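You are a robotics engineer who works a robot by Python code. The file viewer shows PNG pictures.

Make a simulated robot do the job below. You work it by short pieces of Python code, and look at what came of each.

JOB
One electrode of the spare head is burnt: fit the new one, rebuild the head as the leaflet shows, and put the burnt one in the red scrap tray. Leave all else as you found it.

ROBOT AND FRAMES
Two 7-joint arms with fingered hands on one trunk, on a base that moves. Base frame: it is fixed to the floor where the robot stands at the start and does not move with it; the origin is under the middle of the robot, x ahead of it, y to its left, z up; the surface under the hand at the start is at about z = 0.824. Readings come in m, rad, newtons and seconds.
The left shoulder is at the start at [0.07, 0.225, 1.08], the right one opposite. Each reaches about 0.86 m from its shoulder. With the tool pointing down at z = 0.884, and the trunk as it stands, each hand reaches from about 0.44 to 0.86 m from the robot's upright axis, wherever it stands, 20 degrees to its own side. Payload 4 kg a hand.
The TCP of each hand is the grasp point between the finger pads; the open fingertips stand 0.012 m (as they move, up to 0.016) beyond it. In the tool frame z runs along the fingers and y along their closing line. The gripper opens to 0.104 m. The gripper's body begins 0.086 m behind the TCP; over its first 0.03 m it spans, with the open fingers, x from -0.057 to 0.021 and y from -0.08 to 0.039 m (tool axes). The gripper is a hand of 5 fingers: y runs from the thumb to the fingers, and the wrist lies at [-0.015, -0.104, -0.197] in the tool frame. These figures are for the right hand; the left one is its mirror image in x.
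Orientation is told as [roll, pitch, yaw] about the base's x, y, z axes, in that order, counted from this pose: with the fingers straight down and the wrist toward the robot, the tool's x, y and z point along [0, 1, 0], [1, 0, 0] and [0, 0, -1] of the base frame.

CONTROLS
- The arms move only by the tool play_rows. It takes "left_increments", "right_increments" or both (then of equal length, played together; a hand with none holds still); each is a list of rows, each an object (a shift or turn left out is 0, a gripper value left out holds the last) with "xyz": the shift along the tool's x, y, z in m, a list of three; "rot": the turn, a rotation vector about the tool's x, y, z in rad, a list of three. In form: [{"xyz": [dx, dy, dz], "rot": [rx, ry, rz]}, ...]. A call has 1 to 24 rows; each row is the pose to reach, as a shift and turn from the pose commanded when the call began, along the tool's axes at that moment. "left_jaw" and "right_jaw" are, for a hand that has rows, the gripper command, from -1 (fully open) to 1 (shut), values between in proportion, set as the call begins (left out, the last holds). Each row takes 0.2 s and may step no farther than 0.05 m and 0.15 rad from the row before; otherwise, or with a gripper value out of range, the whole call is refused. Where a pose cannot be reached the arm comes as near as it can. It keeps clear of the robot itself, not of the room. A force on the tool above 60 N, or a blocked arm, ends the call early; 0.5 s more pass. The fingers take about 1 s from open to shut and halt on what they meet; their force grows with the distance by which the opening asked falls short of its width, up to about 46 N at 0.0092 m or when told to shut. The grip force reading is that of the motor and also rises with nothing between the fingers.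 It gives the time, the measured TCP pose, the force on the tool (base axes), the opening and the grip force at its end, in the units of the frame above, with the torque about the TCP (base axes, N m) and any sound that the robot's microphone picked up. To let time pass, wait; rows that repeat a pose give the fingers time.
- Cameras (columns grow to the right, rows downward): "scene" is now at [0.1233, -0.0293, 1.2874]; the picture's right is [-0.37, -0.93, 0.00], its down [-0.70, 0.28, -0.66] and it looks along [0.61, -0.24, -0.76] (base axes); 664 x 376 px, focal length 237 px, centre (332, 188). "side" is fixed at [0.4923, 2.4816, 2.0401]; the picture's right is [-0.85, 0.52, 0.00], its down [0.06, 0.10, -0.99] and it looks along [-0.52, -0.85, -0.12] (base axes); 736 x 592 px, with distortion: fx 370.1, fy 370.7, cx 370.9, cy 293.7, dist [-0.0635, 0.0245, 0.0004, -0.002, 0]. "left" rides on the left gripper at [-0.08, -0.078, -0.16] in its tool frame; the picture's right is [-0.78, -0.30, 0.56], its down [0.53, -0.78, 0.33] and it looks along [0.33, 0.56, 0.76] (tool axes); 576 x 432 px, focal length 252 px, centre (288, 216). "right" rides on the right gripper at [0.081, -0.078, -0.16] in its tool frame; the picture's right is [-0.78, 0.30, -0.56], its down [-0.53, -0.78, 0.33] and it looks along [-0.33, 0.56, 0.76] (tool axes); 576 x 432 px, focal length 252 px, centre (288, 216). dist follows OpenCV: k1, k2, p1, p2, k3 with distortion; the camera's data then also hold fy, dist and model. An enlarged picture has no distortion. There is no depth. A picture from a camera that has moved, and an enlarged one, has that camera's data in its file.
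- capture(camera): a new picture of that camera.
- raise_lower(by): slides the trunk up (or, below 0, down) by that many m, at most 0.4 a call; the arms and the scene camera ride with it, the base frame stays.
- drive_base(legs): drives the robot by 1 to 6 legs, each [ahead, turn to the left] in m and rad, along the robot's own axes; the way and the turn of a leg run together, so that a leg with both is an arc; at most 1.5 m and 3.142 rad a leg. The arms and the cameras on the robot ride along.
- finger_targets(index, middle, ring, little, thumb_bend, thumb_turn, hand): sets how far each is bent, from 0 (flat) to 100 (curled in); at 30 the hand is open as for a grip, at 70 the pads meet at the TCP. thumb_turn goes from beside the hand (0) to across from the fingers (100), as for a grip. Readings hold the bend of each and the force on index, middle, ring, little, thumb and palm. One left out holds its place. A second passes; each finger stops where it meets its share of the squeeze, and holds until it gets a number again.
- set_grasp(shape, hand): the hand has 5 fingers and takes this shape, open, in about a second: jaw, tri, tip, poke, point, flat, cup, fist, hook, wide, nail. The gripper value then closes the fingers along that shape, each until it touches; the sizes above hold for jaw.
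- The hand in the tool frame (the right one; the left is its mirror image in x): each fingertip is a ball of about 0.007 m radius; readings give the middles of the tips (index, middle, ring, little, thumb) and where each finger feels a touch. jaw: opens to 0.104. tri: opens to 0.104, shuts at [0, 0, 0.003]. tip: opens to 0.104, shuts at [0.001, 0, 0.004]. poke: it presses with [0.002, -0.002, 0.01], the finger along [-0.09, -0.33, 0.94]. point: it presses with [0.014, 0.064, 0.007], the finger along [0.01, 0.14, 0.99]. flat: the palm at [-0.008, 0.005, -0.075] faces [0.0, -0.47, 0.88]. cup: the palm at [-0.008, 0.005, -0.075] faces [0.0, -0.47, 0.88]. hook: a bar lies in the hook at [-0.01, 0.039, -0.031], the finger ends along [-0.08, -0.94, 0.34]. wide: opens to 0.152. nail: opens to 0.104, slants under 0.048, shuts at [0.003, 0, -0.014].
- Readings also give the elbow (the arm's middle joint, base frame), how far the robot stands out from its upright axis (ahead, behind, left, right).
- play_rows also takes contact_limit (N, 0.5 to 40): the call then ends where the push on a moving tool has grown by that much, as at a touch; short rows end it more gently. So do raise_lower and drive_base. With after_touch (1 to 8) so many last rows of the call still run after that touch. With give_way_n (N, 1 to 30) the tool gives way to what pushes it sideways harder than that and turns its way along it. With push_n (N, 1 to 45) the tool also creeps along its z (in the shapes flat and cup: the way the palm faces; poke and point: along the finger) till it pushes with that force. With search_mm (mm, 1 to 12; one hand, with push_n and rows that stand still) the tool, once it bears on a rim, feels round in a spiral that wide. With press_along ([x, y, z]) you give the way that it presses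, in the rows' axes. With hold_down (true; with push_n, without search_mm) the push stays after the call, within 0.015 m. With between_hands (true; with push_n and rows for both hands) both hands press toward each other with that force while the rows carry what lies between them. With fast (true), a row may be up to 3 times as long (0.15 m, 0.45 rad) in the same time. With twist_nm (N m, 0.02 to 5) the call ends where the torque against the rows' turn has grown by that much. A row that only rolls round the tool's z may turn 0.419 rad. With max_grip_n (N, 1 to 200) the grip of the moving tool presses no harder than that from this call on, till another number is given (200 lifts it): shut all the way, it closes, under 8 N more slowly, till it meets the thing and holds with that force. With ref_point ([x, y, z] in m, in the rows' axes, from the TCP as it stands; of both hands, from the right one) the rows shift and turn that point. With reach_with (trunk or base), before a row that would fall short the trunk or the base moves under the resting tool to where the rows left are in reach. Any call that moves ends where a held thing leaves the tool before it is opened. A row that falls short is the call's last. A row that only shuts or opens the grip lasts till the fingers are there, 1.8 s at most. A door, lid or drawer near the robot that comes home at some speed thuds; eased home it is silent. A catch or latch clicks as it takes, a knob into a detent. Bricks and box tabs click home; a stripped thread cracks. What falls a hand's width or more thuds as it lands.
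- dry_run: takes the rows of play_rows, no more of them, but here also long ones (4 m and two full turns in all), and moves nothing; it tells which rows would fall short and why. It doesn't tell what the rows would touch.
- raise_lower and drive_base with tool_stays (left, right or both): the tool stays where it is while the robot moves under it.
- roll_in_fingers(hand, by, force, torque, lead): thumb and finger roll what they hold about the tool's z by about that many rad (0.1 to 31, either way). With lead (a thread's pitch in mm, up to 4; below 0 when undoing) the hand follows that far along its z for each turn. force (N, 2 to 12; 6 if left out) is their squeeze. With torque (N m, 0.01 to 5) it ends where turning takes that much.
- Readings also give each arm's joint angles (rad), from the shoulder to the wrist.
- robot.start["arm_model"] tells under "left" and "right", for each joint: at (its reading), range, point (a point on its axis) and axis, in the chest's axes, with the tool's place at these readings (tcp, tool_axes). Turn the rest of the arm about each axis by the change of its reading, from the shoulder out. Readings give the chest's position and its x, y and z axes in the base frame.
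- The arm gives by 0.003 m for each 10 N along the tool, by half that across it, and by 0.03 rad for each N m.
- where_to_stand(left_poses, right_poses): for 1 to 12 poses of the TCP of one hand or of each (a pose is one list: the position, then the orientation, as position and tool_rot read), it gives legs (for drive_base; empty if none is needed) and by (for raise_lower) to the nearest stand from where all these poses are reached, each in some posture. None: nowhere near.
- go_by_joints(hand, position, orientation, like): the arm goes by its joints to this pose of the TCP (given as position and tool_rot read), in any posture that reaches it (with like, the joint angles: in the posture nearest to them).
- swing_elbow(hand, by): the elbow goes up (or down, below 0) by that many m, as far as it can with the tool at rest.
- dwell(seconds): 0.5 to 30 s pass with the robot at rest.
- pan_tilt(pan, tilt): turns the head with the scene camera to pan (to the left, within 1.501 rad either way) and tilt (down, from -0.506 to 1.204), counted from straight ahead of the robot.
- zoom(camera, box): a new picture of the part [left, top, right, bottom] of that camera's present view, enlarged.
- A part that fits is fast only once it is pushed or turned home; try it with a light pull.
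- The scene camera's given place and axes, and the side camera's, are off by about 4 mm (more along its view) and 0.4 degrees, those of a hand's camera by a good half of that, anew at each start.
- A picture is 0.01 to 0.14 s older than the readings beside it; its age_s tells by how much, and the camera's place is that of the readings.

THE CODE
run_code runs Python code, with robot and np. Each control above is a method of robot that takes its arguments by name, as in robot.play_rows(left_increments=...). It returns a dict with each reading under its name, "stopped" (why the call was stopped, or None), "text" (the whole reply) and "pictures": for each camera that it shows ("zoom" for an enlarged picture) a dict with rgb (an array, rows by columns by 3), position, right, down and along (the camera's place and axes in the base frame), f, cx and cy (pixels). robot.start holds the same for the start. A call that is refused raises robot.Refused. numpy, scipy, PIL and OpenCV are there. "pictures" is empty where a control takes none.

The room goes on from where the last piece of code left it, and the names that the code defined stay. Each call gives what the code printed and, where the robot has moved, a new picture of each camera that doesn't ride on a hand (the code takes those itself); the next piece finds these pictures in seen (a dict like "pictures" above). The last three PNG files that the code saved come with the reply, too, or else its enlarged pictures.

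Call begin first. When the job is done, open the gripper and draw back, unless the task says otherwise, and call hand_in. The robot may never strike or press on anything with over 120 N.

Request:
begin()

```text
The code runs in /workdir/runs/start0.
time: 0.0
left_position: [0.6064, 0.1175, 1.0244]
left_tool_rot: [0.001, 0.0, 0.0]
left_wrist_force: [0.5, 0.0, -0.4]
left_moment: [-0.01, -0.05, 0.05]
left_gripper_width: 0.1037
left_grip_force: 0.0
left_shape: jaw
left_bend: [30.0, 30.0, 30.0, 30.0, 30.0, 97.0]
left_finger forces: [0.1, 0.0, 0.0, 0.0, 0.0, 0.1]
left_fingertips: [[-0.0059, 0.0574, 0.0034], [0.011, 0.0591, 0.004], [0.0283, 0.0602, -0.0001], [0.043, 0.0573, -0.0194], [0.0, -0.0582, 0.0019]]
left_joint angles: [1.299, 0.342, -0.702, 1.655, 0.689, -1.93, 0.744]
left_elbow: [0.3781, 0.3241, 1.0079]
right_position: [0.4851, -0.3303, 1.1232]
right_tool_rot: [0.0, 0.0, 0.001]
right_wrist_force: [-1.2, 0.3, 0.5]
right_moment: [0.02, 0.02, 0.01]
right_gripper_width: 0.1035
right_grip_force: 0.2
right_shape: jaw
right_bend: [30.0, 30.0, 30.0, 30.0, 30.0, 97.0]
right_finger forces: [0.0, 0.0, 0.0, 0.1, 0.0, 0.0]
right_fingertips: [[0.006, 0.0582, 0.0029], [-0.0113, 0.0587, 0.004], [-0.0286, 0.0586, -0.0003], [-0.0429, 0.0571, -0.0186], [0.0003, -0.0599, 0.0012]]
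right_joint angles: [1.494, 1.011, -0.611, 1.873, -1.843, 1.967, -2.513]
right_elbow: [0.2568, -0.4984, 1.0841]
trunk travel left (down, up): [-0.575, 0.365]
robot x, y, heading: [0.0062, -0.0027, -0.002]
stands out: [0.682, 0.27, 0.4, 0.579]
chest position: [-0.0002, 0.0, 1.0796]
chest axes: [[1.0, 0.0, -0.0002], [0.0, 1.0, 0.0001], [0.0002, -0.0001, 1.0]]
head pan, tilt: [-0.38, 0.855]
at 0 s; pictures: scene, side
```

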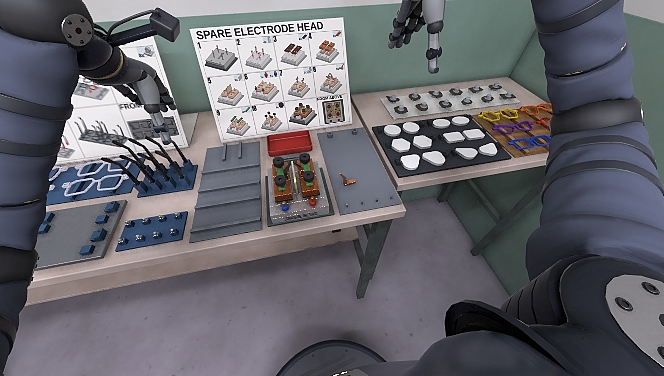

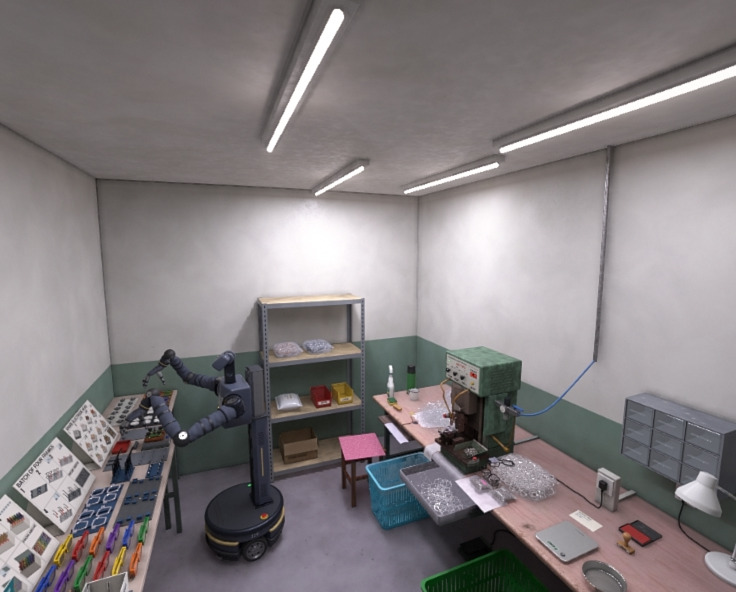

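```python
from PIL import Image
def sv(p,name):
    Image.fromarray(np.asarray(p['rgb']).astype(np.uint8)).save(name)
r=robot.zoom(camera='scene',box=[185,10,365,145]); p=r['pictures']['zoom']; print(p['rgb'].shape,{k:v for k,v in p.items() if k!='rgb'}); sv(p,'a.png')
r=robot.zoom(camera='scene',box=[245,125,355,230]); sv(r['pictures']['zoom'],'b.png')
r=robot.zoom(camera='scene',box=[180,110,420,250]); sv(r['pictures']['zoom'],'c.png')
print(robot.start.keys())
print(robot.start['arm_model'])
```

```text
(376, 664, 3) {'position': array([ 0.1233, -0.0293,  1.2874]), 'right': array([-0.3713, -0.9285,  0.    ]), 'down': array([-0.7014,  0.2805, -0.6553]), 'along': array([ 0.6084, -0.2433, -0.7554]), 'f': 659.0, 'cx': 490.8, 'cy': 495.8, 'age_s': 0.043}
dict_keys(['stopped', 'text', 'time', 'left_position', 'left_tool_rot', 'left_wrist_force', 'left_moment', 'left_gripper_width', 'left_grip_force', 'left_shape', 'left_bend', 'left_finger forces', 'left_fingertips', 'left_joint angles', 'left_elbow', 'right_position', 'right_tool_rot', 'right_wrist_force', 'right_moment', 'right_gripper_width', 'right_grip_force', 'right_shape', 'right_bend', 'right_finger forces', 'right_fingertips', 'right_joint angles', 'right_elbow', 'trunk travel left (down, up)', 'robot x, y, heading', 'stands out', 'chest position', 'chest axes', 'head pan, tilt', 'pictures', 'arm_model'])
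{'left': {'at': [1.29818, 0.34243, -0.70162, 1.65387, 0.68993, -1.93121, 0.74403], 'range': [[-1.15192, 2.96706], [-0.40143, 2.56563], [-2.56563, 2.56563], [0.03491, 2.51327], [-2.86234, 2.86234], [-2.00713, 2.00713], [-3.00197, 3.00197]], 'point': [[0.0698, 0.1551, 0.0001], [0.0698, 0.2251, 0.0001], [0.1596, 0.2583, -0.025], [0.3775, 0.3237, -0.07], [0.4297, 0.2665, -0.0049], [0.5008, 0.133, 0.1418], [0.5339, 0.133, 0.0979]], 'axis': [[0.0, -1.0, 0.0001], [0.269, 0.0001, 0.9631], [-0.9072, -0.3357, 0.2534], [0.0733, -0.7195, -0.6906], [-0.3374, 0.6337, -0.6961], [-0.5408, -0.7358, -0.4077], [-0.602, 0.0001, 0.7985]], 'slides': [False, False, False, False, False, False, False], 'tcp': [0.6053, 0.1179, -0.0554], 'tool_axes': [[0.0, 1.0, -0.0001], [1.0, 0.0, 0.0003], [0.0003, -0.0001, -1.0]]}, 'right': {'at': [1.49487, 1.00967, -0.61069, 1.87274, -1.84342, 1.96646, -2.5124], 'range': [[-1.15192, 2.96706], [-0.40143, 2.56563], [-2.56563, 2.56563], [0.03491, 2.51327], [-2.86234, 2.86234], [-2.00713, 2.00713], [-3.00197, 3.00197]], 'point': [[0.0698, -0.1549, 0.0001], [0.0698, -0.2249, 0.0001], [0.1223, -0.3087, -0.0039], [0.2558, -0.4982, 0.0024], [0.3053, -0.4587, 0.0814], [0.3819, -0.3442, 0.2409], [0.415, -0.3442, 0.197]], 'axis': [[0.0, -1.0, 0.0001], [-0.0757, -0.0001, -0.9971], [0.5306, -0.8467, -0.0402], [-0.6482, -0.4359, 0.6244], [0.3637, 0.5432, 0.7568], [-0.4698, 0.8085, -0.3545], [0.602, -0.0003, -0.7985]], 'slides': [False, False, False, False, False, False, False], 'tcp': [0.4864, -0.3292, 0.0437], 'tool_axes': [[0.0001, 1.0, -0.0003], [1.0, -0.0001, 0.0003], [0.0003, -0.0003, -1.0]]}}
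at 0 s; pictures: a.png, b.png, c.png
```

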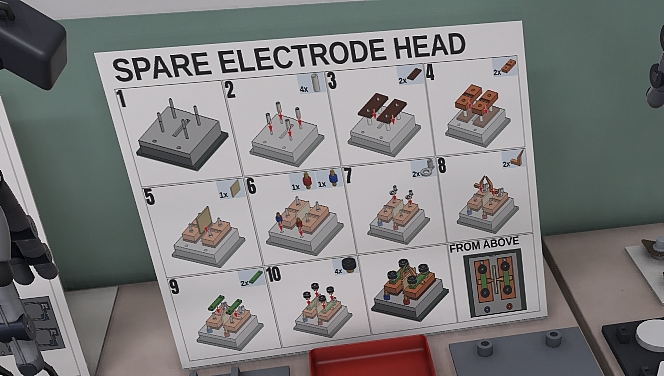

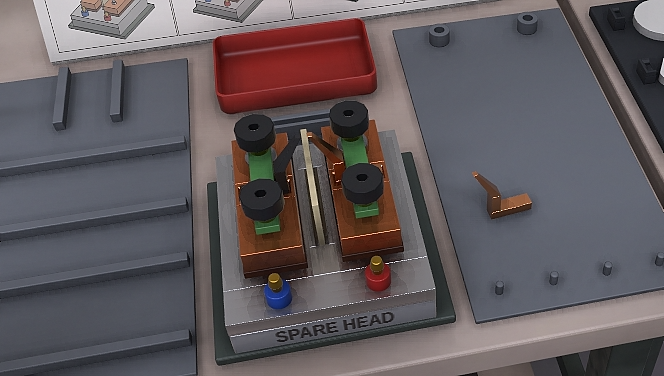

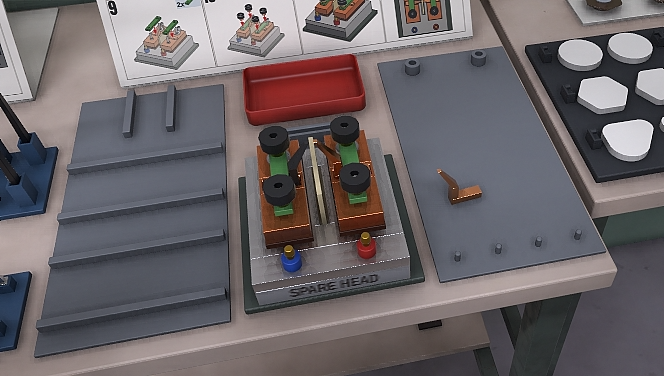

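```python
def zoomcat(cam,boxes,name,cols=2):
    ims=[np.asarray(robot.zoom(camera=cam,box=b)['pictures']['zoom']['rgb']) for b in boxes]
    while len(ims)%cols: ims.append(ims[0]*0)
    rows=[np.hstack(ims[i:i+cols]) for i in range(0,len(ims),cols)]
    Image.fromarray(np.vstack(rows).astype(np.uint8)).save(name)
zoomcat('scene',[[192,35,282,80],[272,30,352,75],[200,72,285,110],[275,66,355,106]],'a.png')
zoomcat('scene',[[208,100,288,142],[280,92,355,132],[262,150,328,200],[262,180,335,228]],'b.png')
```

```text
at 0 s; pictures: a.png, b.png
```

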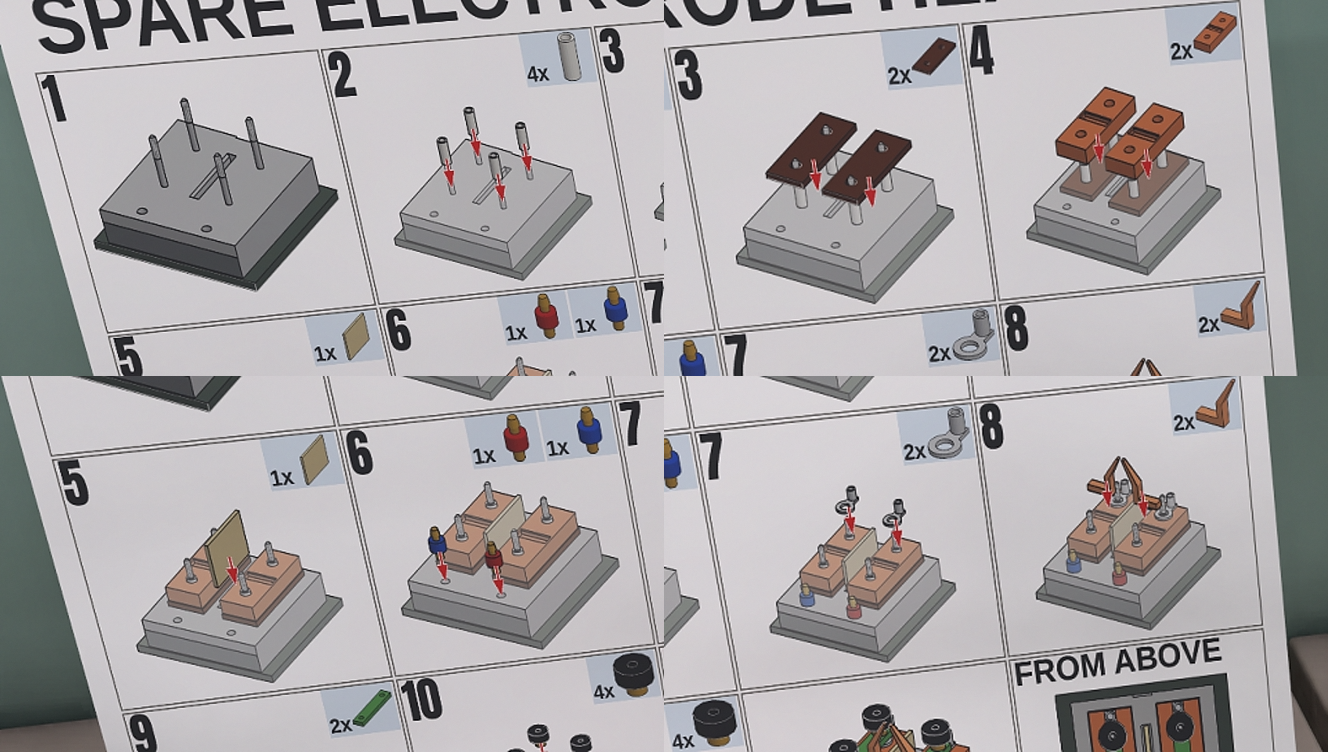

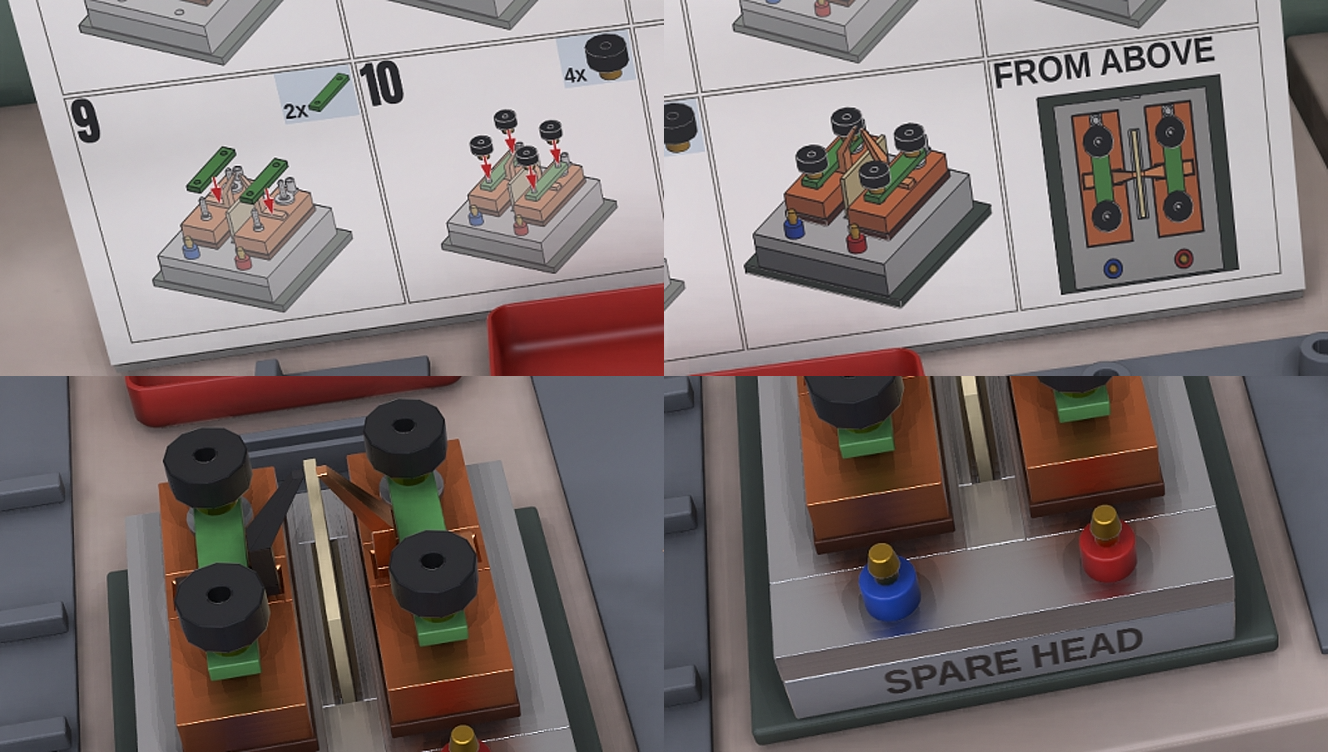

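```python
import pickle, cv2
from scipy.spatial.transform import Rotation as Rot
R0=np.array([[0,1,0],[1,0,0],[0,0,-1.]]).T
def rpy2R(rpy): return Rot.from_euler('xyz',rpy).as_matrix()@R0
def R2rpy(R): return Rot.from_matrix(R@R0.T).as_euler('xyz')
S=dict(robot.start)
def upd(r):
    for k,v in r.items():
        if k not in('pictures',): S[k]=v
    return r
def pose(h): return np.array(S[h+'_position'],float), rpy2R(S[h+'_tool_rot'])
def ray(p,u,v):
    d=p['along']+p['right']*(u-p['cx'])/p['f']+p['down']*(v-p['cy'])/p['f']
    return np.array(p['position']),d/np.linalg.norm(d)
def onz(p,u,v,z):
    o,d=ray(p,u,v); return o+d*(z-o[2])/d[2]
def proj(p,X):
    d=np.array(X)-p['position']; z=d@p['along']
    return np.array([p['cx']+p['f']*(d@p['right'])/z,p['cy']+p['f']*(d@p['down'])/z])
r=robot.capture(camera='right'); print(r.keys()); sv(r['pictures']['right'],'a.png'); print({k:v for k,v in r['pictures']['right'].items() if k!='rgb'})
r=robot.capture(camera='left'); sv(r['pictures']['left'],'b.png')
r=robot.zoom(camera='scene',box=[330,165,370,195]); sv(r['pictures']['zoom'],'c.png')
p=robot.start['pictures']['scene']
for n,(u,v,z) in dict(nutFL=(279,162,.91),nutNL=(281,180,.91),nutFR=(305,158,.91),nutNR=(309,176,.91),new=(348,182,.83),tray=(289,143,.83),tabcorner=(404,208,.824),tabL=(30,290,.824)).items(): print(n,onz(p,u,v,z).round(3))
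```

```text
dict_keys(['stopped', 'text', 'taken', 'pictures'])
{'position': array([ 0.4078, -0.2472,  1.2826]), 'right': array([ 0.2967, -0.7759,  0.5566]), 'down': array([-0.7767, -0.5353, -0.332 ]), 'along': array([ 0.5556, -0.3339, -0.7616]), 'f': 252.3, 'cx': 288.0, 'cy': 216.0, 'age_s': 0.04}
nutFL [ 0.548 -0.066  0.91 ]
nutNL [ 0.49  -0.056  0.91 ]
nutFR [ 0.539 -0.126  0.91 ]
nutNR [ 0.479 -0.117  0.91 ]
new [ 0.495 -0.223  0.83 ]
tray [ 0.71  -0.122  0.83 ]
tabcorner [ 0.373 -0.316  0.824]
tabL [0.472 0.445 0.824]
at 0 s; pictures: a.png, b.png, c.png
```

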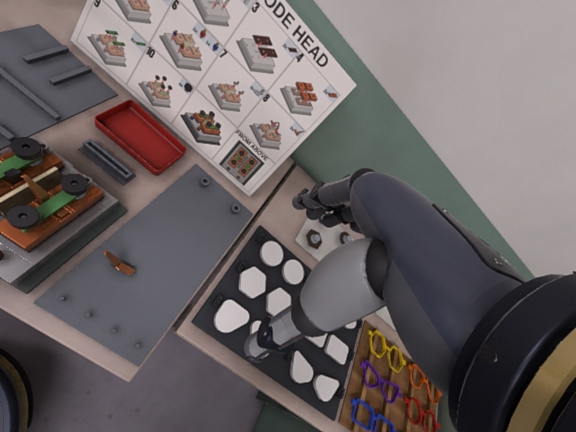

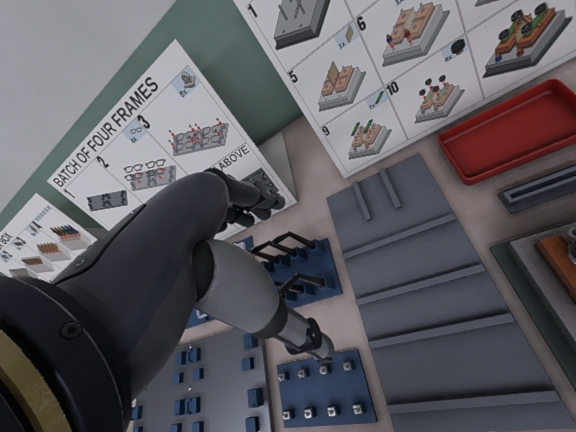

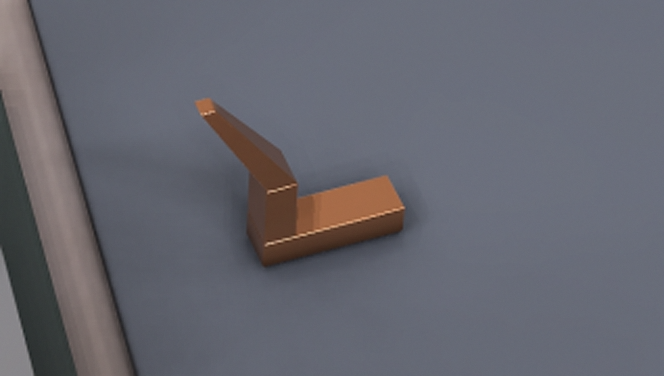

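```python
def mkrows(h,wps,step=0.03,rstep=0.12,hold=0,start=None):
    p0,Rr=pose(h) if start is None else start
    rows=[];pp,Rp=p0,Rr
    for (p,R) in wps:
        p=np.array(p,float); R=Rp if R is None else R
        rv=Rot.from_matrix(Rp.T@R).as_rotvec()
        n=max(1,int(np.ceil(max(np.linalg.norm(p-pp)/step,np.linalg.norm(rv)/rstep)-1e-6)))
        for i in range(1,n+1):
            pi=pp+(p-pp)*i/n; Ri=Rp@Rot.from_rotvec(rv*i/n).as_matrix()
            rows.append(dict(xyz=(Rr.T@(pi-p0)).tolist(),rot=Rot.from_matrix(Rr.T@Ri).as_rotvec().tolist()))
        pp,Rp=p,R
    rows+= [rows[-1]]*hold
    return rows
def Ryaw(deg,pitch=0,roll=0): return Rot.from_euler('z',deg,degrees=True).as_matrix()@Rot.from_euler('xy',[roll,pitch],degrees=True).as_matrix()@R0
def dry(h,wps):
    rows=mkrows(h,wps,step=0.1,rstep=0.3)
    return robot.dry_run(**{h+'_increments':rows})
for h in('left','right'):
    for yaw in(-8,-98,82):
        for P in([0.49,-0.056,0.89],[0.495,-0.223,0.84]):
            print(h,yaw,P,dry(h,[(np.array(P)+[0,0,.13],Ryaw(yaw)),(P,None)])['text'][:400].replace('\n',' | '))
```

```text
left -8 [0.49, -0.056, 0.89] every row is in reach | left fingertips at the last pose, as now bent (base frame): [[0.546, -0.07, 0.887], [0.549, -0.053, 0.886], [0.552, -0.036, 0.89], [0.552, -0.021, 0.909], [0.431, -0.047, 0.888]]
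left -8 [0.495, -0.223, 0.84] every row is in reach | left fingertips at the last pose, as now bent (base frame): [[0.551, -0.237, 0.837], [0.554, -0.22, 0.836], [0.557, -0.203, 0.84], [0.557, -0.188, 0.859], [0.436, -0.215, 0.838]]
left -98 [0.49, -0.056, 0.89] every row is in reach | left fingertips at the last pose, as now bent (base frame): [[0.475, -0.112, 0.887], [0.492, -0.116, 0.886], [0.509, -0.119, 0.89], [0.524, -0.118, 0.909], [0.497, 0.003, 0.888]]
left -98 [0.495, -0.223, 0.84] every row is in reach | left fingertips at the last pose, as now bent (base frame): [[0.48, -0.279, 0.837], [0.497, -0.283, 0.836], [0.514, -0.286, 0.84], [0.529, -0.285, 0.859], [0.502, -0.164, 0.838]]
left 82 [0.49, -0.056, 0.89] every row is in reach | left fingertips at the last pose, as now bent (base frame): [[0.503, 0.001, 0.887], [0.486, 0.004, 0.886], [0.47, 0.008, 0.89], [0.454, 0.007, 0.909], [0.481, -0.114, 0.888]]
left 82 [0.495, -0.223, 0.84] left hand would fall short: row 4, 5, 6, 7 (row 4: the arm would meet the robot's body; short by 0.035 m and 0.14 rad; no clear posture reaches the last pose from here; with reach_with the robot looks for a place from which the rows are in reach) | left fingertips at the last pose, as now bent (base frame): [[0.508, -0.166, 0.837], [0.491, -0.163, 0.836], [0.475, -0.159, 0.84], [0.459, -0.16, 0.859]
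right -8 [0.49, -0.056, 0.89] every row is in reach | right fingertips at the last pose, as now bent (base frame): [[0.55, -0.057, 0.887], [0.549, -0.074, 0.886], [0.546, -0.091, 0.89], [0.542, -0.106, 0.909], [0.433, -0.047, 0.888]]
right -8 [0.495, -0.223, 0.84] every row is in reach | right fingertips at the last pose, as now bent (base frame): [[0.555, -0.224, 0.837], [0.554, -0.241, 0.836], [0.551, -0.258, 0.84], [0.547, -0.273, 0.859], [0.438, -0.214, 0.838]]
right -98 [0.49, -0.056, 0.89] every row is in reach | right fingertips at the last pose, as now bent (base frame): [[0.49, -0.113, 0.887], [0.473, -0.112, 0.886], [0.456, -0.109, 0.89], [0.441, -0.105, 0.909], [0.5, 0.003, 0.888]]
right -98 [0.495, -0.223, 0.84] every row is in reach | right fingertips at the last pose, as now bent (base frame): [[0.494, -0.28, 0.837], [0.478, -0.279, 0.836], [0.461, -0.277, 0.84], [0.446, -0.272, 0.859], [0.505, -0.164, 0.838]]
right 82 [0.49, -0.056, 0.89] right hand would fall short: row 4, 5, 6, 7 (row 4: joint 7 at its end (1 is at the shoulder); short by 0.04 m and 0.209 rad; another posture of the arm reaches the last pose; with reach_with the robot looks for a place from which the rows are in reach) | right fingertips at the last pose, as now bent (base frame): [[0.494, 0.003, 0.887], [0.511, 0.002, 0.886], [0.528, -0.001, 0.89], [0.542, -0.005,
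right 82 [0.495, -0.223, 0.84] right hand would fall short: row 3, 4, 5, 6, 7 (row 3: joint 7 at its end (1 is at the shoulder); short by 0.03 m and 0.227 rad; another posture of the arm reaches the last pose; with reach_with the robot looks for a place from which the rows are in reach) | right fingertips at the last pose, as now bent (base frame): [[0.499, -0.164, 0.837], [0.516, -0.165, 0.836], [0.533, -0.168, 0.84], [0.547, -0
at 0 s; pictures: scene, side
```

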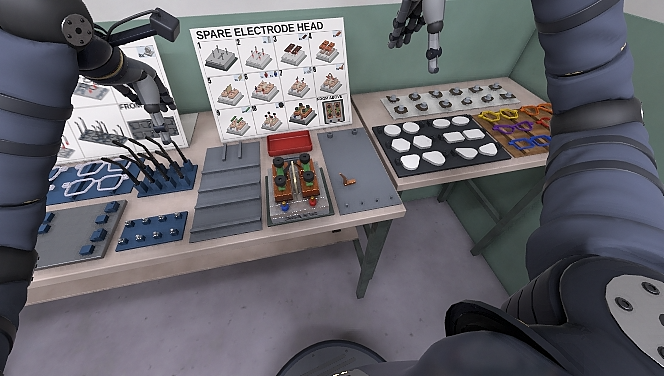

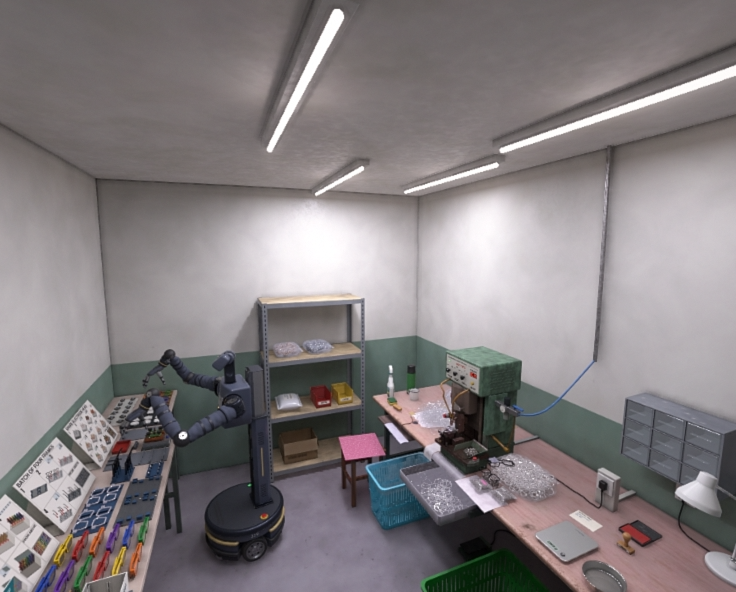

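```python
def short(r,h):
    print('t',r.get('time'),h,'pos',np.round(r[h+'_position'],4),'rpy',np.round(np.degrees(r[h+'_tool_rot']),1),'F',r[h+'_wrist_force'],'M',r[h+'_moment'],'w',r[h+'_gripper_width'],'gf',r[h+'_grip_force'],'ff',r[h+'_finger forces'],'stopped',r['stopped'], 'SOUND '+str([l for l in r['text'].split('\n') if 'sound' in l.lower() or 'heard' in l.lower()]) if ('sound' in r['text'].lower() or 'heard' in r['text'].lower()) else '')
def go(h,wps,step=0.03,rstep=0.12,hold=0,jaw=None,quiet=False,**kw):
    if not isinstance(wps,list): wps=[wps]
    rows=mkrows(h,wps,step,rstep,hold)
    assert len(rows)<=24,len(rows)
    a={h+'_increments':rows}
    if jaw is not None: a[h+'_jaw']=jaw
    r=upd(robot.play_rows(**a,**kw))
    if not quiet or r['stopped']: short(r,h)
    return r
PICS={}
def cap(cam,name,box=None,save=True):
    if box is None: p=robot.capture(camera=cam)['pictures'][cam]
    else: p=robot.zoom(camera=cam,box=[float(b) for b in box])['pictures']['zoom']
    p=dict(p); p['cam']=cam
    for k in('position','right','down','along'): p[k]=np.array(p[k],float)
    if cam in('left','right'): p['pose']=pose(cam)
    PICS[name]=p
    if save: sv(p,name+'.png')
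    return p
def look(cam,X,half,name,save=True):
    p=cap(cam,'_tmp',save=False); u,v=proj(p,X); H,W=p['rgb'].shape[:2]
    hw=half*p['f']/((np.array(X)-p['position'])@p['along']); hh=hw*H/W
    u=np.clip(u,hw,W-hw); v=np.clip(v,hh,H-hh)
    return cap(cam,name,[u-hw,v-hh,u+hw,v+hh],save)
r=go('right',(np.array([0.50,-0.16,1.01]),Ryaw(-8)),hold=2)
print(r['text'])
cap('right','r1'); look('right',[0.51,-0.09,0.89],0.085,'r1z'); look('right',[0.52,-0.06,0.89],0.05,'r1y')
```

```text
t 2.3 right pos [ 0.5028 -0.1574  1.0085] rpy [-0.1  0.1 -8.1] F [1.0, -0.3, -0.1] M [-0.02, 0.0, -0.02] w 0.1038 gf 0.0 ff [0.1, 0.0, 0.1, 0.0, 0.1, 0.1] stopped None 
time: 2.3
left_position: [0.6068, 0.1178, 1.0239]
left_tool_rot: [0.001, 0.0, 0.0]
left_wrist_force: [-0.8, 0.0, 0.3]
left_mean force: [0.27, -0.17, 0.05]
left_moment: [0.01, 0.01, -0.01]
left_gripper_width: 0.1037
left_grip_force: 0.1
left_shape: jaw
left_bend: [30.0, 30.0, 30.0, 30.0, 30.0, 97.0]
left_finger forces: [0.0, 0.0, 0.1, 0.0, 0.0, 0.0]
left_fingertips: [[-0.0059, 0.0574, 0.0034], [0.011, 0.0591, 0.004], [0.0283, 0.0602, -0.0001], [0.043, 0.0573, -0.0194], [0.0, -0.0582, 0.0019]]
left_joint angles: [1.297, 0.342, -0.702, 1.655, 0.689, -1.93, 0.744]
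left_elbow: [0.3781, 0.3241, 1.0079]
right_position: [0.5028, -0.1574, 1.0085]
right_tool_rot: [-0.002, 0.002, -0.141]
right_wrist_force: [1.0, -0.3, -0.1]
right_mean force: [0.11, 0.27, -0.41]
right_moment: [-0.02, 0.0, -0.02]
right_gripper_width: 0.1038
right_grip_force: 0.0
right_shape: jaw
right_bend: [30.0, 30.0, 30.0, 30.0, 30.0, 97.0]
right_finger forces: [0.1, 0.0, 0.1, 0.0, 0.1, 0.1]
right_fingertips: [[0.006, 0.0582, 0.0029], [-0.0113, 0.0587, 0.004], [-0.0286, 0.0586, -0.0003], [-0.0429, 0.0571, -0.0186], [0.0003, -0.0599, 0.0012]]
right_joint angles: [1.66, 0.773, -1.241, 2.087, -1.972, 1.777, -1.806]
right_elbow: [0.3151, -0.4445, 1.1076]
right joints allow a turn about the tool's z of: [5.236, -0.873]
trunk travel left (down, up): [-0.575, 0.365]
robot x, y, heading: [0.0062, -0.0027, -0.002]
stands out: [0.682, 0.27, 0.4, 0.514]
chest position: [0.0002, 0.0002, 1.0798]
chest axes: [[1.0, 0.0, -0.0006], [0.0, 1.0, -0.0001], [0.0006, 0.0001, 1.0]]
head pan, tilt: [-0.38, 0.855]
at 2 s; pictures: scene, side, r1.png, r1z.png, r1y.png
```

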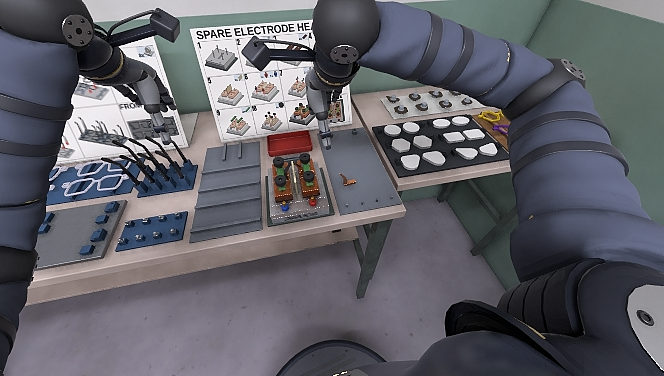

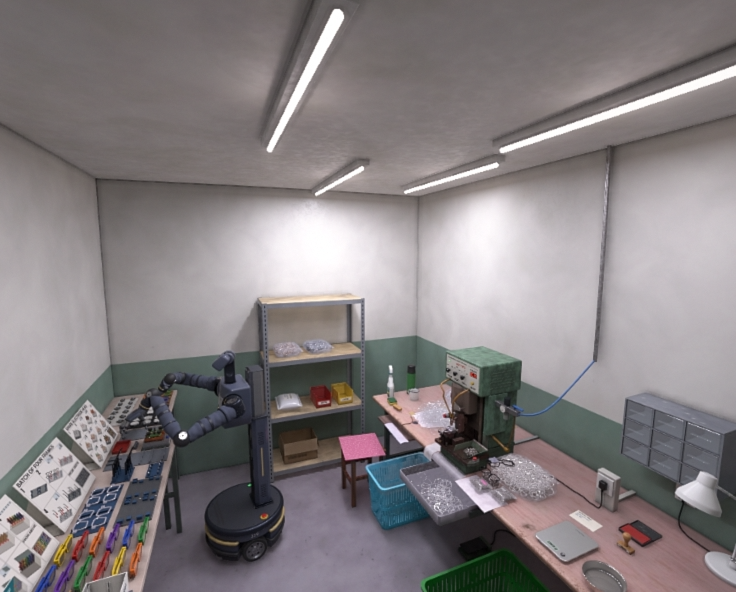

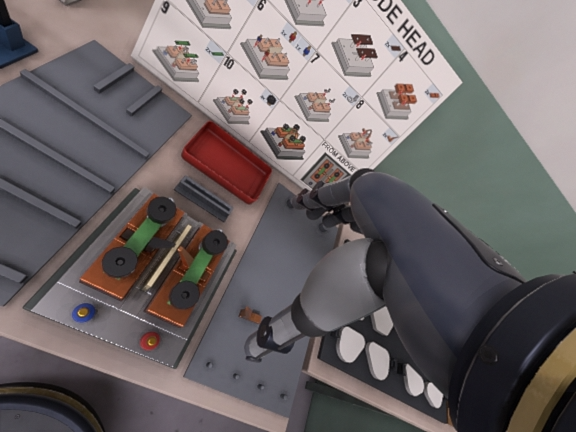

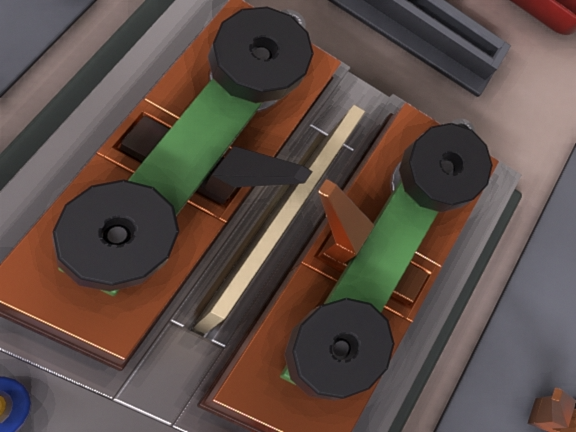

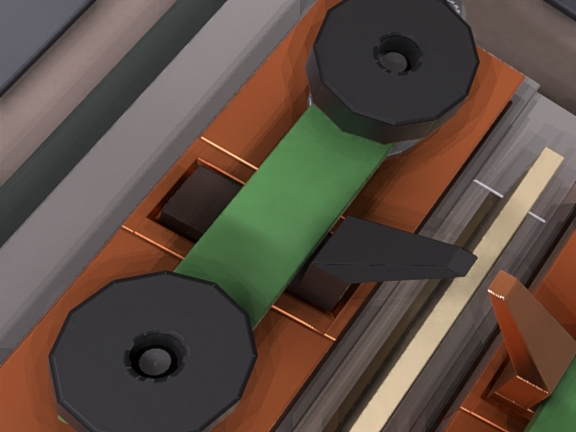

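```python
def goto(h,p,R=None,tol=0.0006,n=2,quiet=True,**kw):
    p=np.array(p,float)
    if R is None: R=pose(h)[1]
    r=go(h,(p,R),hold=1,quiet=True,**kw)
    for i in range(n):
        if r['stopped']: break
        q,Rq=pose(h)
        if np.linalg.norm(q-p)<tol and Rot.from_matrix(Rq.T@R).magnitude()<0.006: break
        r=go(h,(p,R),hold=1,quiet=True,**{k:v for k,v in kw.items() if k!='jaw'})
    if not quiet: short(r,h)
    return r
def cat(names,out,cols=2):
    ims=[np.asarray(PICS[n]['rgb']) for n in names]
    H=max(i.shape[0] for i in ims);W=max(i.shape[1] for i in ims)
    ims=[np.pad(i,((0,H-i.shape[0]),(0,W-i.shape[1]),(0,0))) for i in ims]
    while len(ims)%cols: ims.append(ims[0]*0)
    Image.fromarray(np.vstack([np.hstack(ims[i:i+cols]) for i in range(0,len(ims),cols)]).astype(np.uint8)).save(out)
print(dry('right',[(np.array([0.47,-0.21,0.95]),Ryaw(-8,pitch=-35))])['text'][:300])
goto('right',[0.47,-0.21,0.95],Ryaw(-8,pitch=-35),quiet=False)
cap('right','r2'); look('right',[0.51,-0.09,0.89],0.085,'r2z'); look('right',[0.52,-0.06,0.89],0.045,'r2y')
```

```text
right hand would fall short: row 3 (row 3: joint 4 at its end (1 is at the shoulder); short by 0.027 m and 0.192 rad; the last pose is in reach with the trunk moved by 0.1 m; with reach_with the robot looks for a place from which the rows are in reach)
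right fingertips at the last pose, as now bent 
t 5.0 right pos [ 0.482  -0.1974  0.9668] rpy [ -0.1 -25.1  -8. ] F [0.1, 0.6, 0.1] M [-0.03, 0.01, 0.0] w 0.1038 gf 0.1 ff [0.0, 0.0, 0.1, 0.1, 0.0, 0.0] stopped None
at 5 s; pictures: scene, side, r2.png, r2z.png, r2y.png
```

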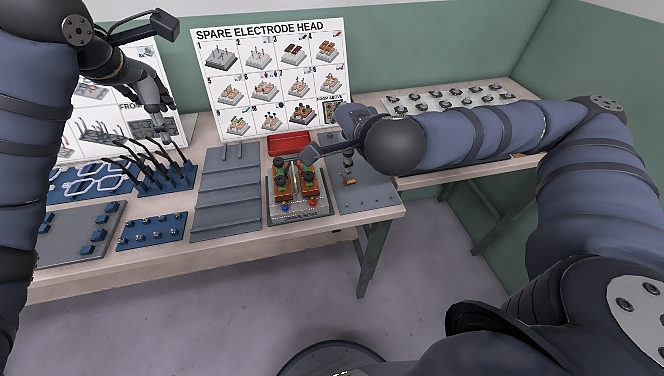

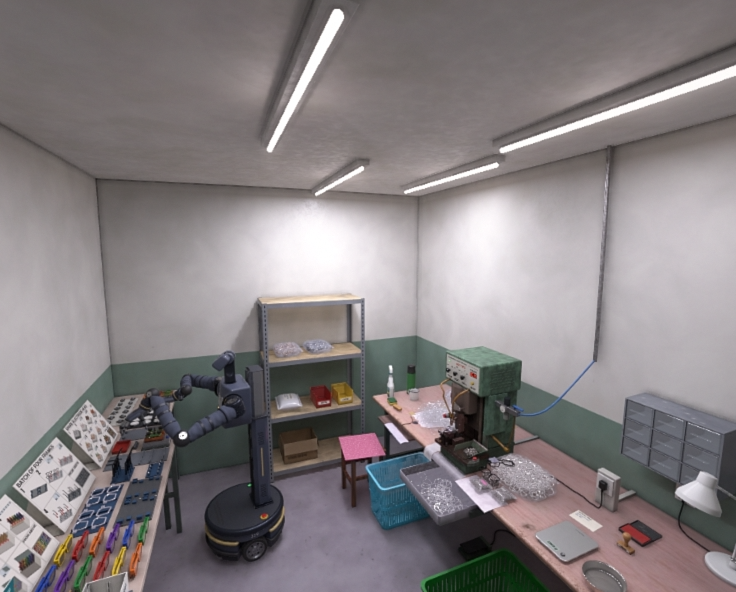

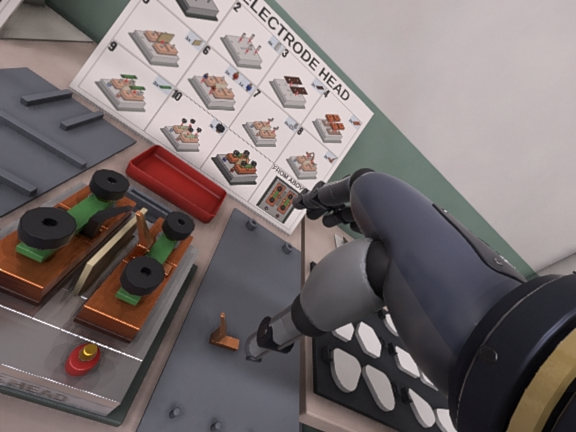

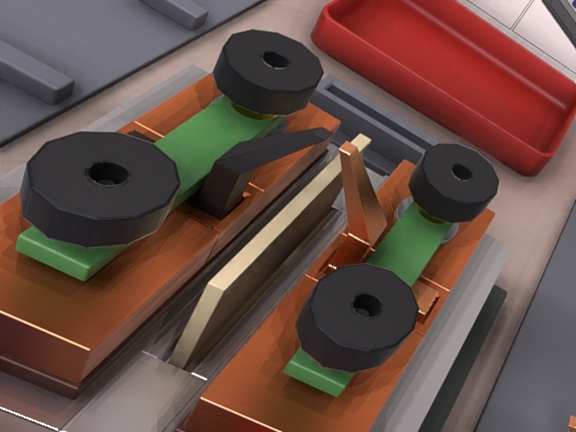

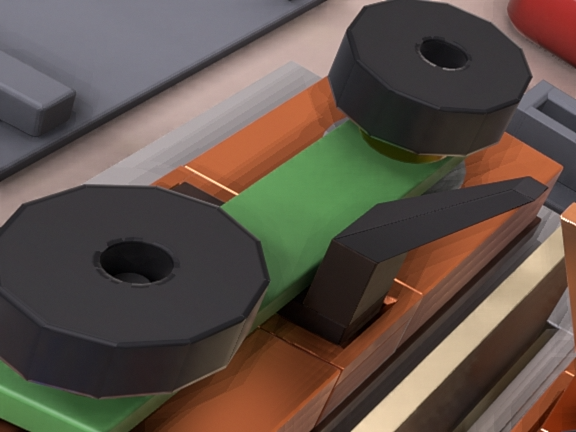

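```python
r=go('right',(np.array([0.52,-0.19,1.03]),Ryaw(-8)),hold=1)
r=upd(robot.drive_base(legs=[[-0.08,0]])); print(r['text'])
```

```text
t 6.4 right pos [ 0.5189 -0.189   1.0323] rpy [ 0.2 -0.1 -8.1] F [0.3, 0.7, 0.1] M [0.01, -0.02, 0.0] w 0.1038 gf 0.0 ff [0.1, 0.0, 0.0, 0.0, 0.0, 0.1] stopped None 
time: 7.8
left_position: [0.5225, 0.1174, 1.0258]
left_tool_rot: [0.001, -0.001, -0.001]
left_wrist_force: [-0.3, -0.2, 0.5]
left_moment: [-0.03, 0.01, -0.02]
left_gripper_width: 0.1037
left_grip_force: 0.1
left_shape: jaw
left_bend: [30.0, 30.0, 30.0, 30.0, 30.0, 97.0]
left_finger forces: [0.0, 0.0, 0.0, 0.1, 0.1, 0.1]
left_fingertips: [[-0.0059, 0.0574, 0.0034], [0.011, 0.0591, 0.004], [0.0283, 0.0602, -0.0001], [0.043, 0.0573, -0.0194], [0.0, -0.0582, 0.0019]]
left_joint angles: [1.299, 0.342, -0.702, 1.655, 0.689, -1.93, 0.744]
left_elbow: [0.2963, 0.3252, 1.0116]
right_position: [0.4361, -0.1901, 1.032]
right_tool_rot: [0.003, -0.004, -0.143]
right_wrist_force: [-0.3, -0.7, 0.5]
right_moment: [-0.01, -0.04, -0.02]
right_gripper_width: 0.1038
right_grip_force: 0.0
right_shape: jaw
right_bend: [30.0, 30.0, 30.0, 30.0, 30.0, 97.0]
right_finger forces: [0.0, 0.0, 0.1, 0.0, 0.0, 0.0]
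right_fingertips: [[0.006, 0.0582, 0.0029], [-0.0113, 0.0587, 0.004], [-0.0286, 0.0586, -0.0003], [-0.0429, 0.0571, -0.0186], [0.0003, -0.0599, 0.0012]]
right_joint angles: [1.695, 0.834, -1.225, 2.014, -1.941, 1.742, -1.929]
right_elbow: [0.2194, -0.4551, 1.1149]
trunk travel left (down, up): [-0.575, 0.365]
robot x, y, heading: [-0.0832, -0.0005, -0.001]
stands out: [0.68, 0.27, 0.4, 0.529]
chest position: [-0.0847, -0.0005, 1.0806]
chest axes: [[1.0, -0.0015, 0.0013], [0.0015, 1.0, 0.0001], [-0.0013, -0.0001, 1.0]]
head pan, tilt: [-0.38, 0.857]
at 8 s; pictures: scene, side
```

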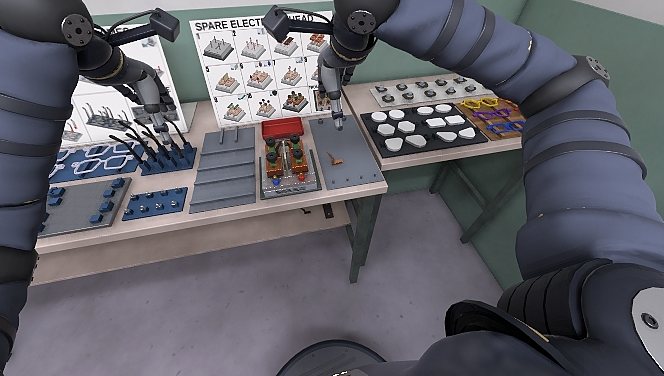

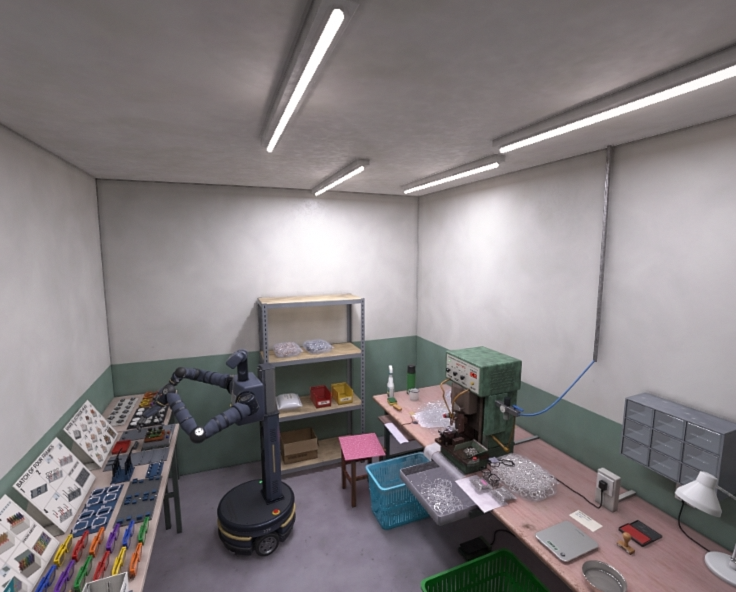

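```python
HC=[0.51,-0.09,0.89]
views=[('ra',[0.50,-0.16,1.0],Ryaw(-8)),('rb',[0.49,-0.21,0.94],Ryaw(-8,pitch=-35)),('rc',[0.54,-0.13,1.0],Ryaw(40)),('rd',[0.47,-0.15,1.0],Ryaw(-45))]
for n,p,R in views:
    d=dry('right',[(np.array(p),R)])['text']
    print(n,d[:200].split('\n')[0])
    if not d.startswith('every'): continue
    if pose('right')[0][2]<0.98: go('right',(pose('right')[0]*[1,1,0]+[0,0,1.0],None),quiet=True)
    goto('right',p,R,quiet=False)
    cap('right',n,save=False); look('right',HC,0.10,n+'z',save=False)
cat([n+'z' for n,_,_ in views if n+'z' in PICS],'a.png')
cat([n for n,_,_ in views if n in PICS],'b.png')
```

```text
ra every row is in reach
t 9.9 right pos [ 0.4998 -0.1595  1.0001] rpy [-0.1  0.1 -7.6] F [0.5, 0.5, 0.9] M [-0.05, 0.01, 0.0] w 0.1038 gf 0.0 ff [0.1, 0.0, 0.0, 0.0, 0.0, 0.0] stopped None 
rb every row is in reach
t 14.0 right pos [ 0.4899 -0.2092  0.9405] rpy [  0.6 -34.9  -8.4] F [-0.7, 0.6, 0.4] M [-0.03, 0.02, -0.05] w 0.1038 gf 0.0 ff [0.0, 0.1, 0.1, 0.1, 0.0, 0.0] stopped None 
rc every row is in reach
t 18.5 right pos [ 0.54   -0.1303  0.9986] rpy [-0.1  0.1 40. ] F [-0.2, 0.1, -0.1] M [-0.03, -0.03, -0.01] w 0.1038 gf 0.0 ff [0.1, 0.0, 0.1, 0.0, 0.1, 0.1] stopped None 
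rd every row is in reach
t 22.6 right pos [ 0.4695 -0.1502  0.9988] rpy [ -0.3  -0.1 -45. ] F [-0.1, 0.1, -1.0] M [0.01, -0.01, 0.01] w 0.1038 gf 0.2 ff [0.0, 0.1, 0.0, 0.1, 0.1, 0.0] stopped None
at 23 s; pictures: scene, side, a.png, b.png
```

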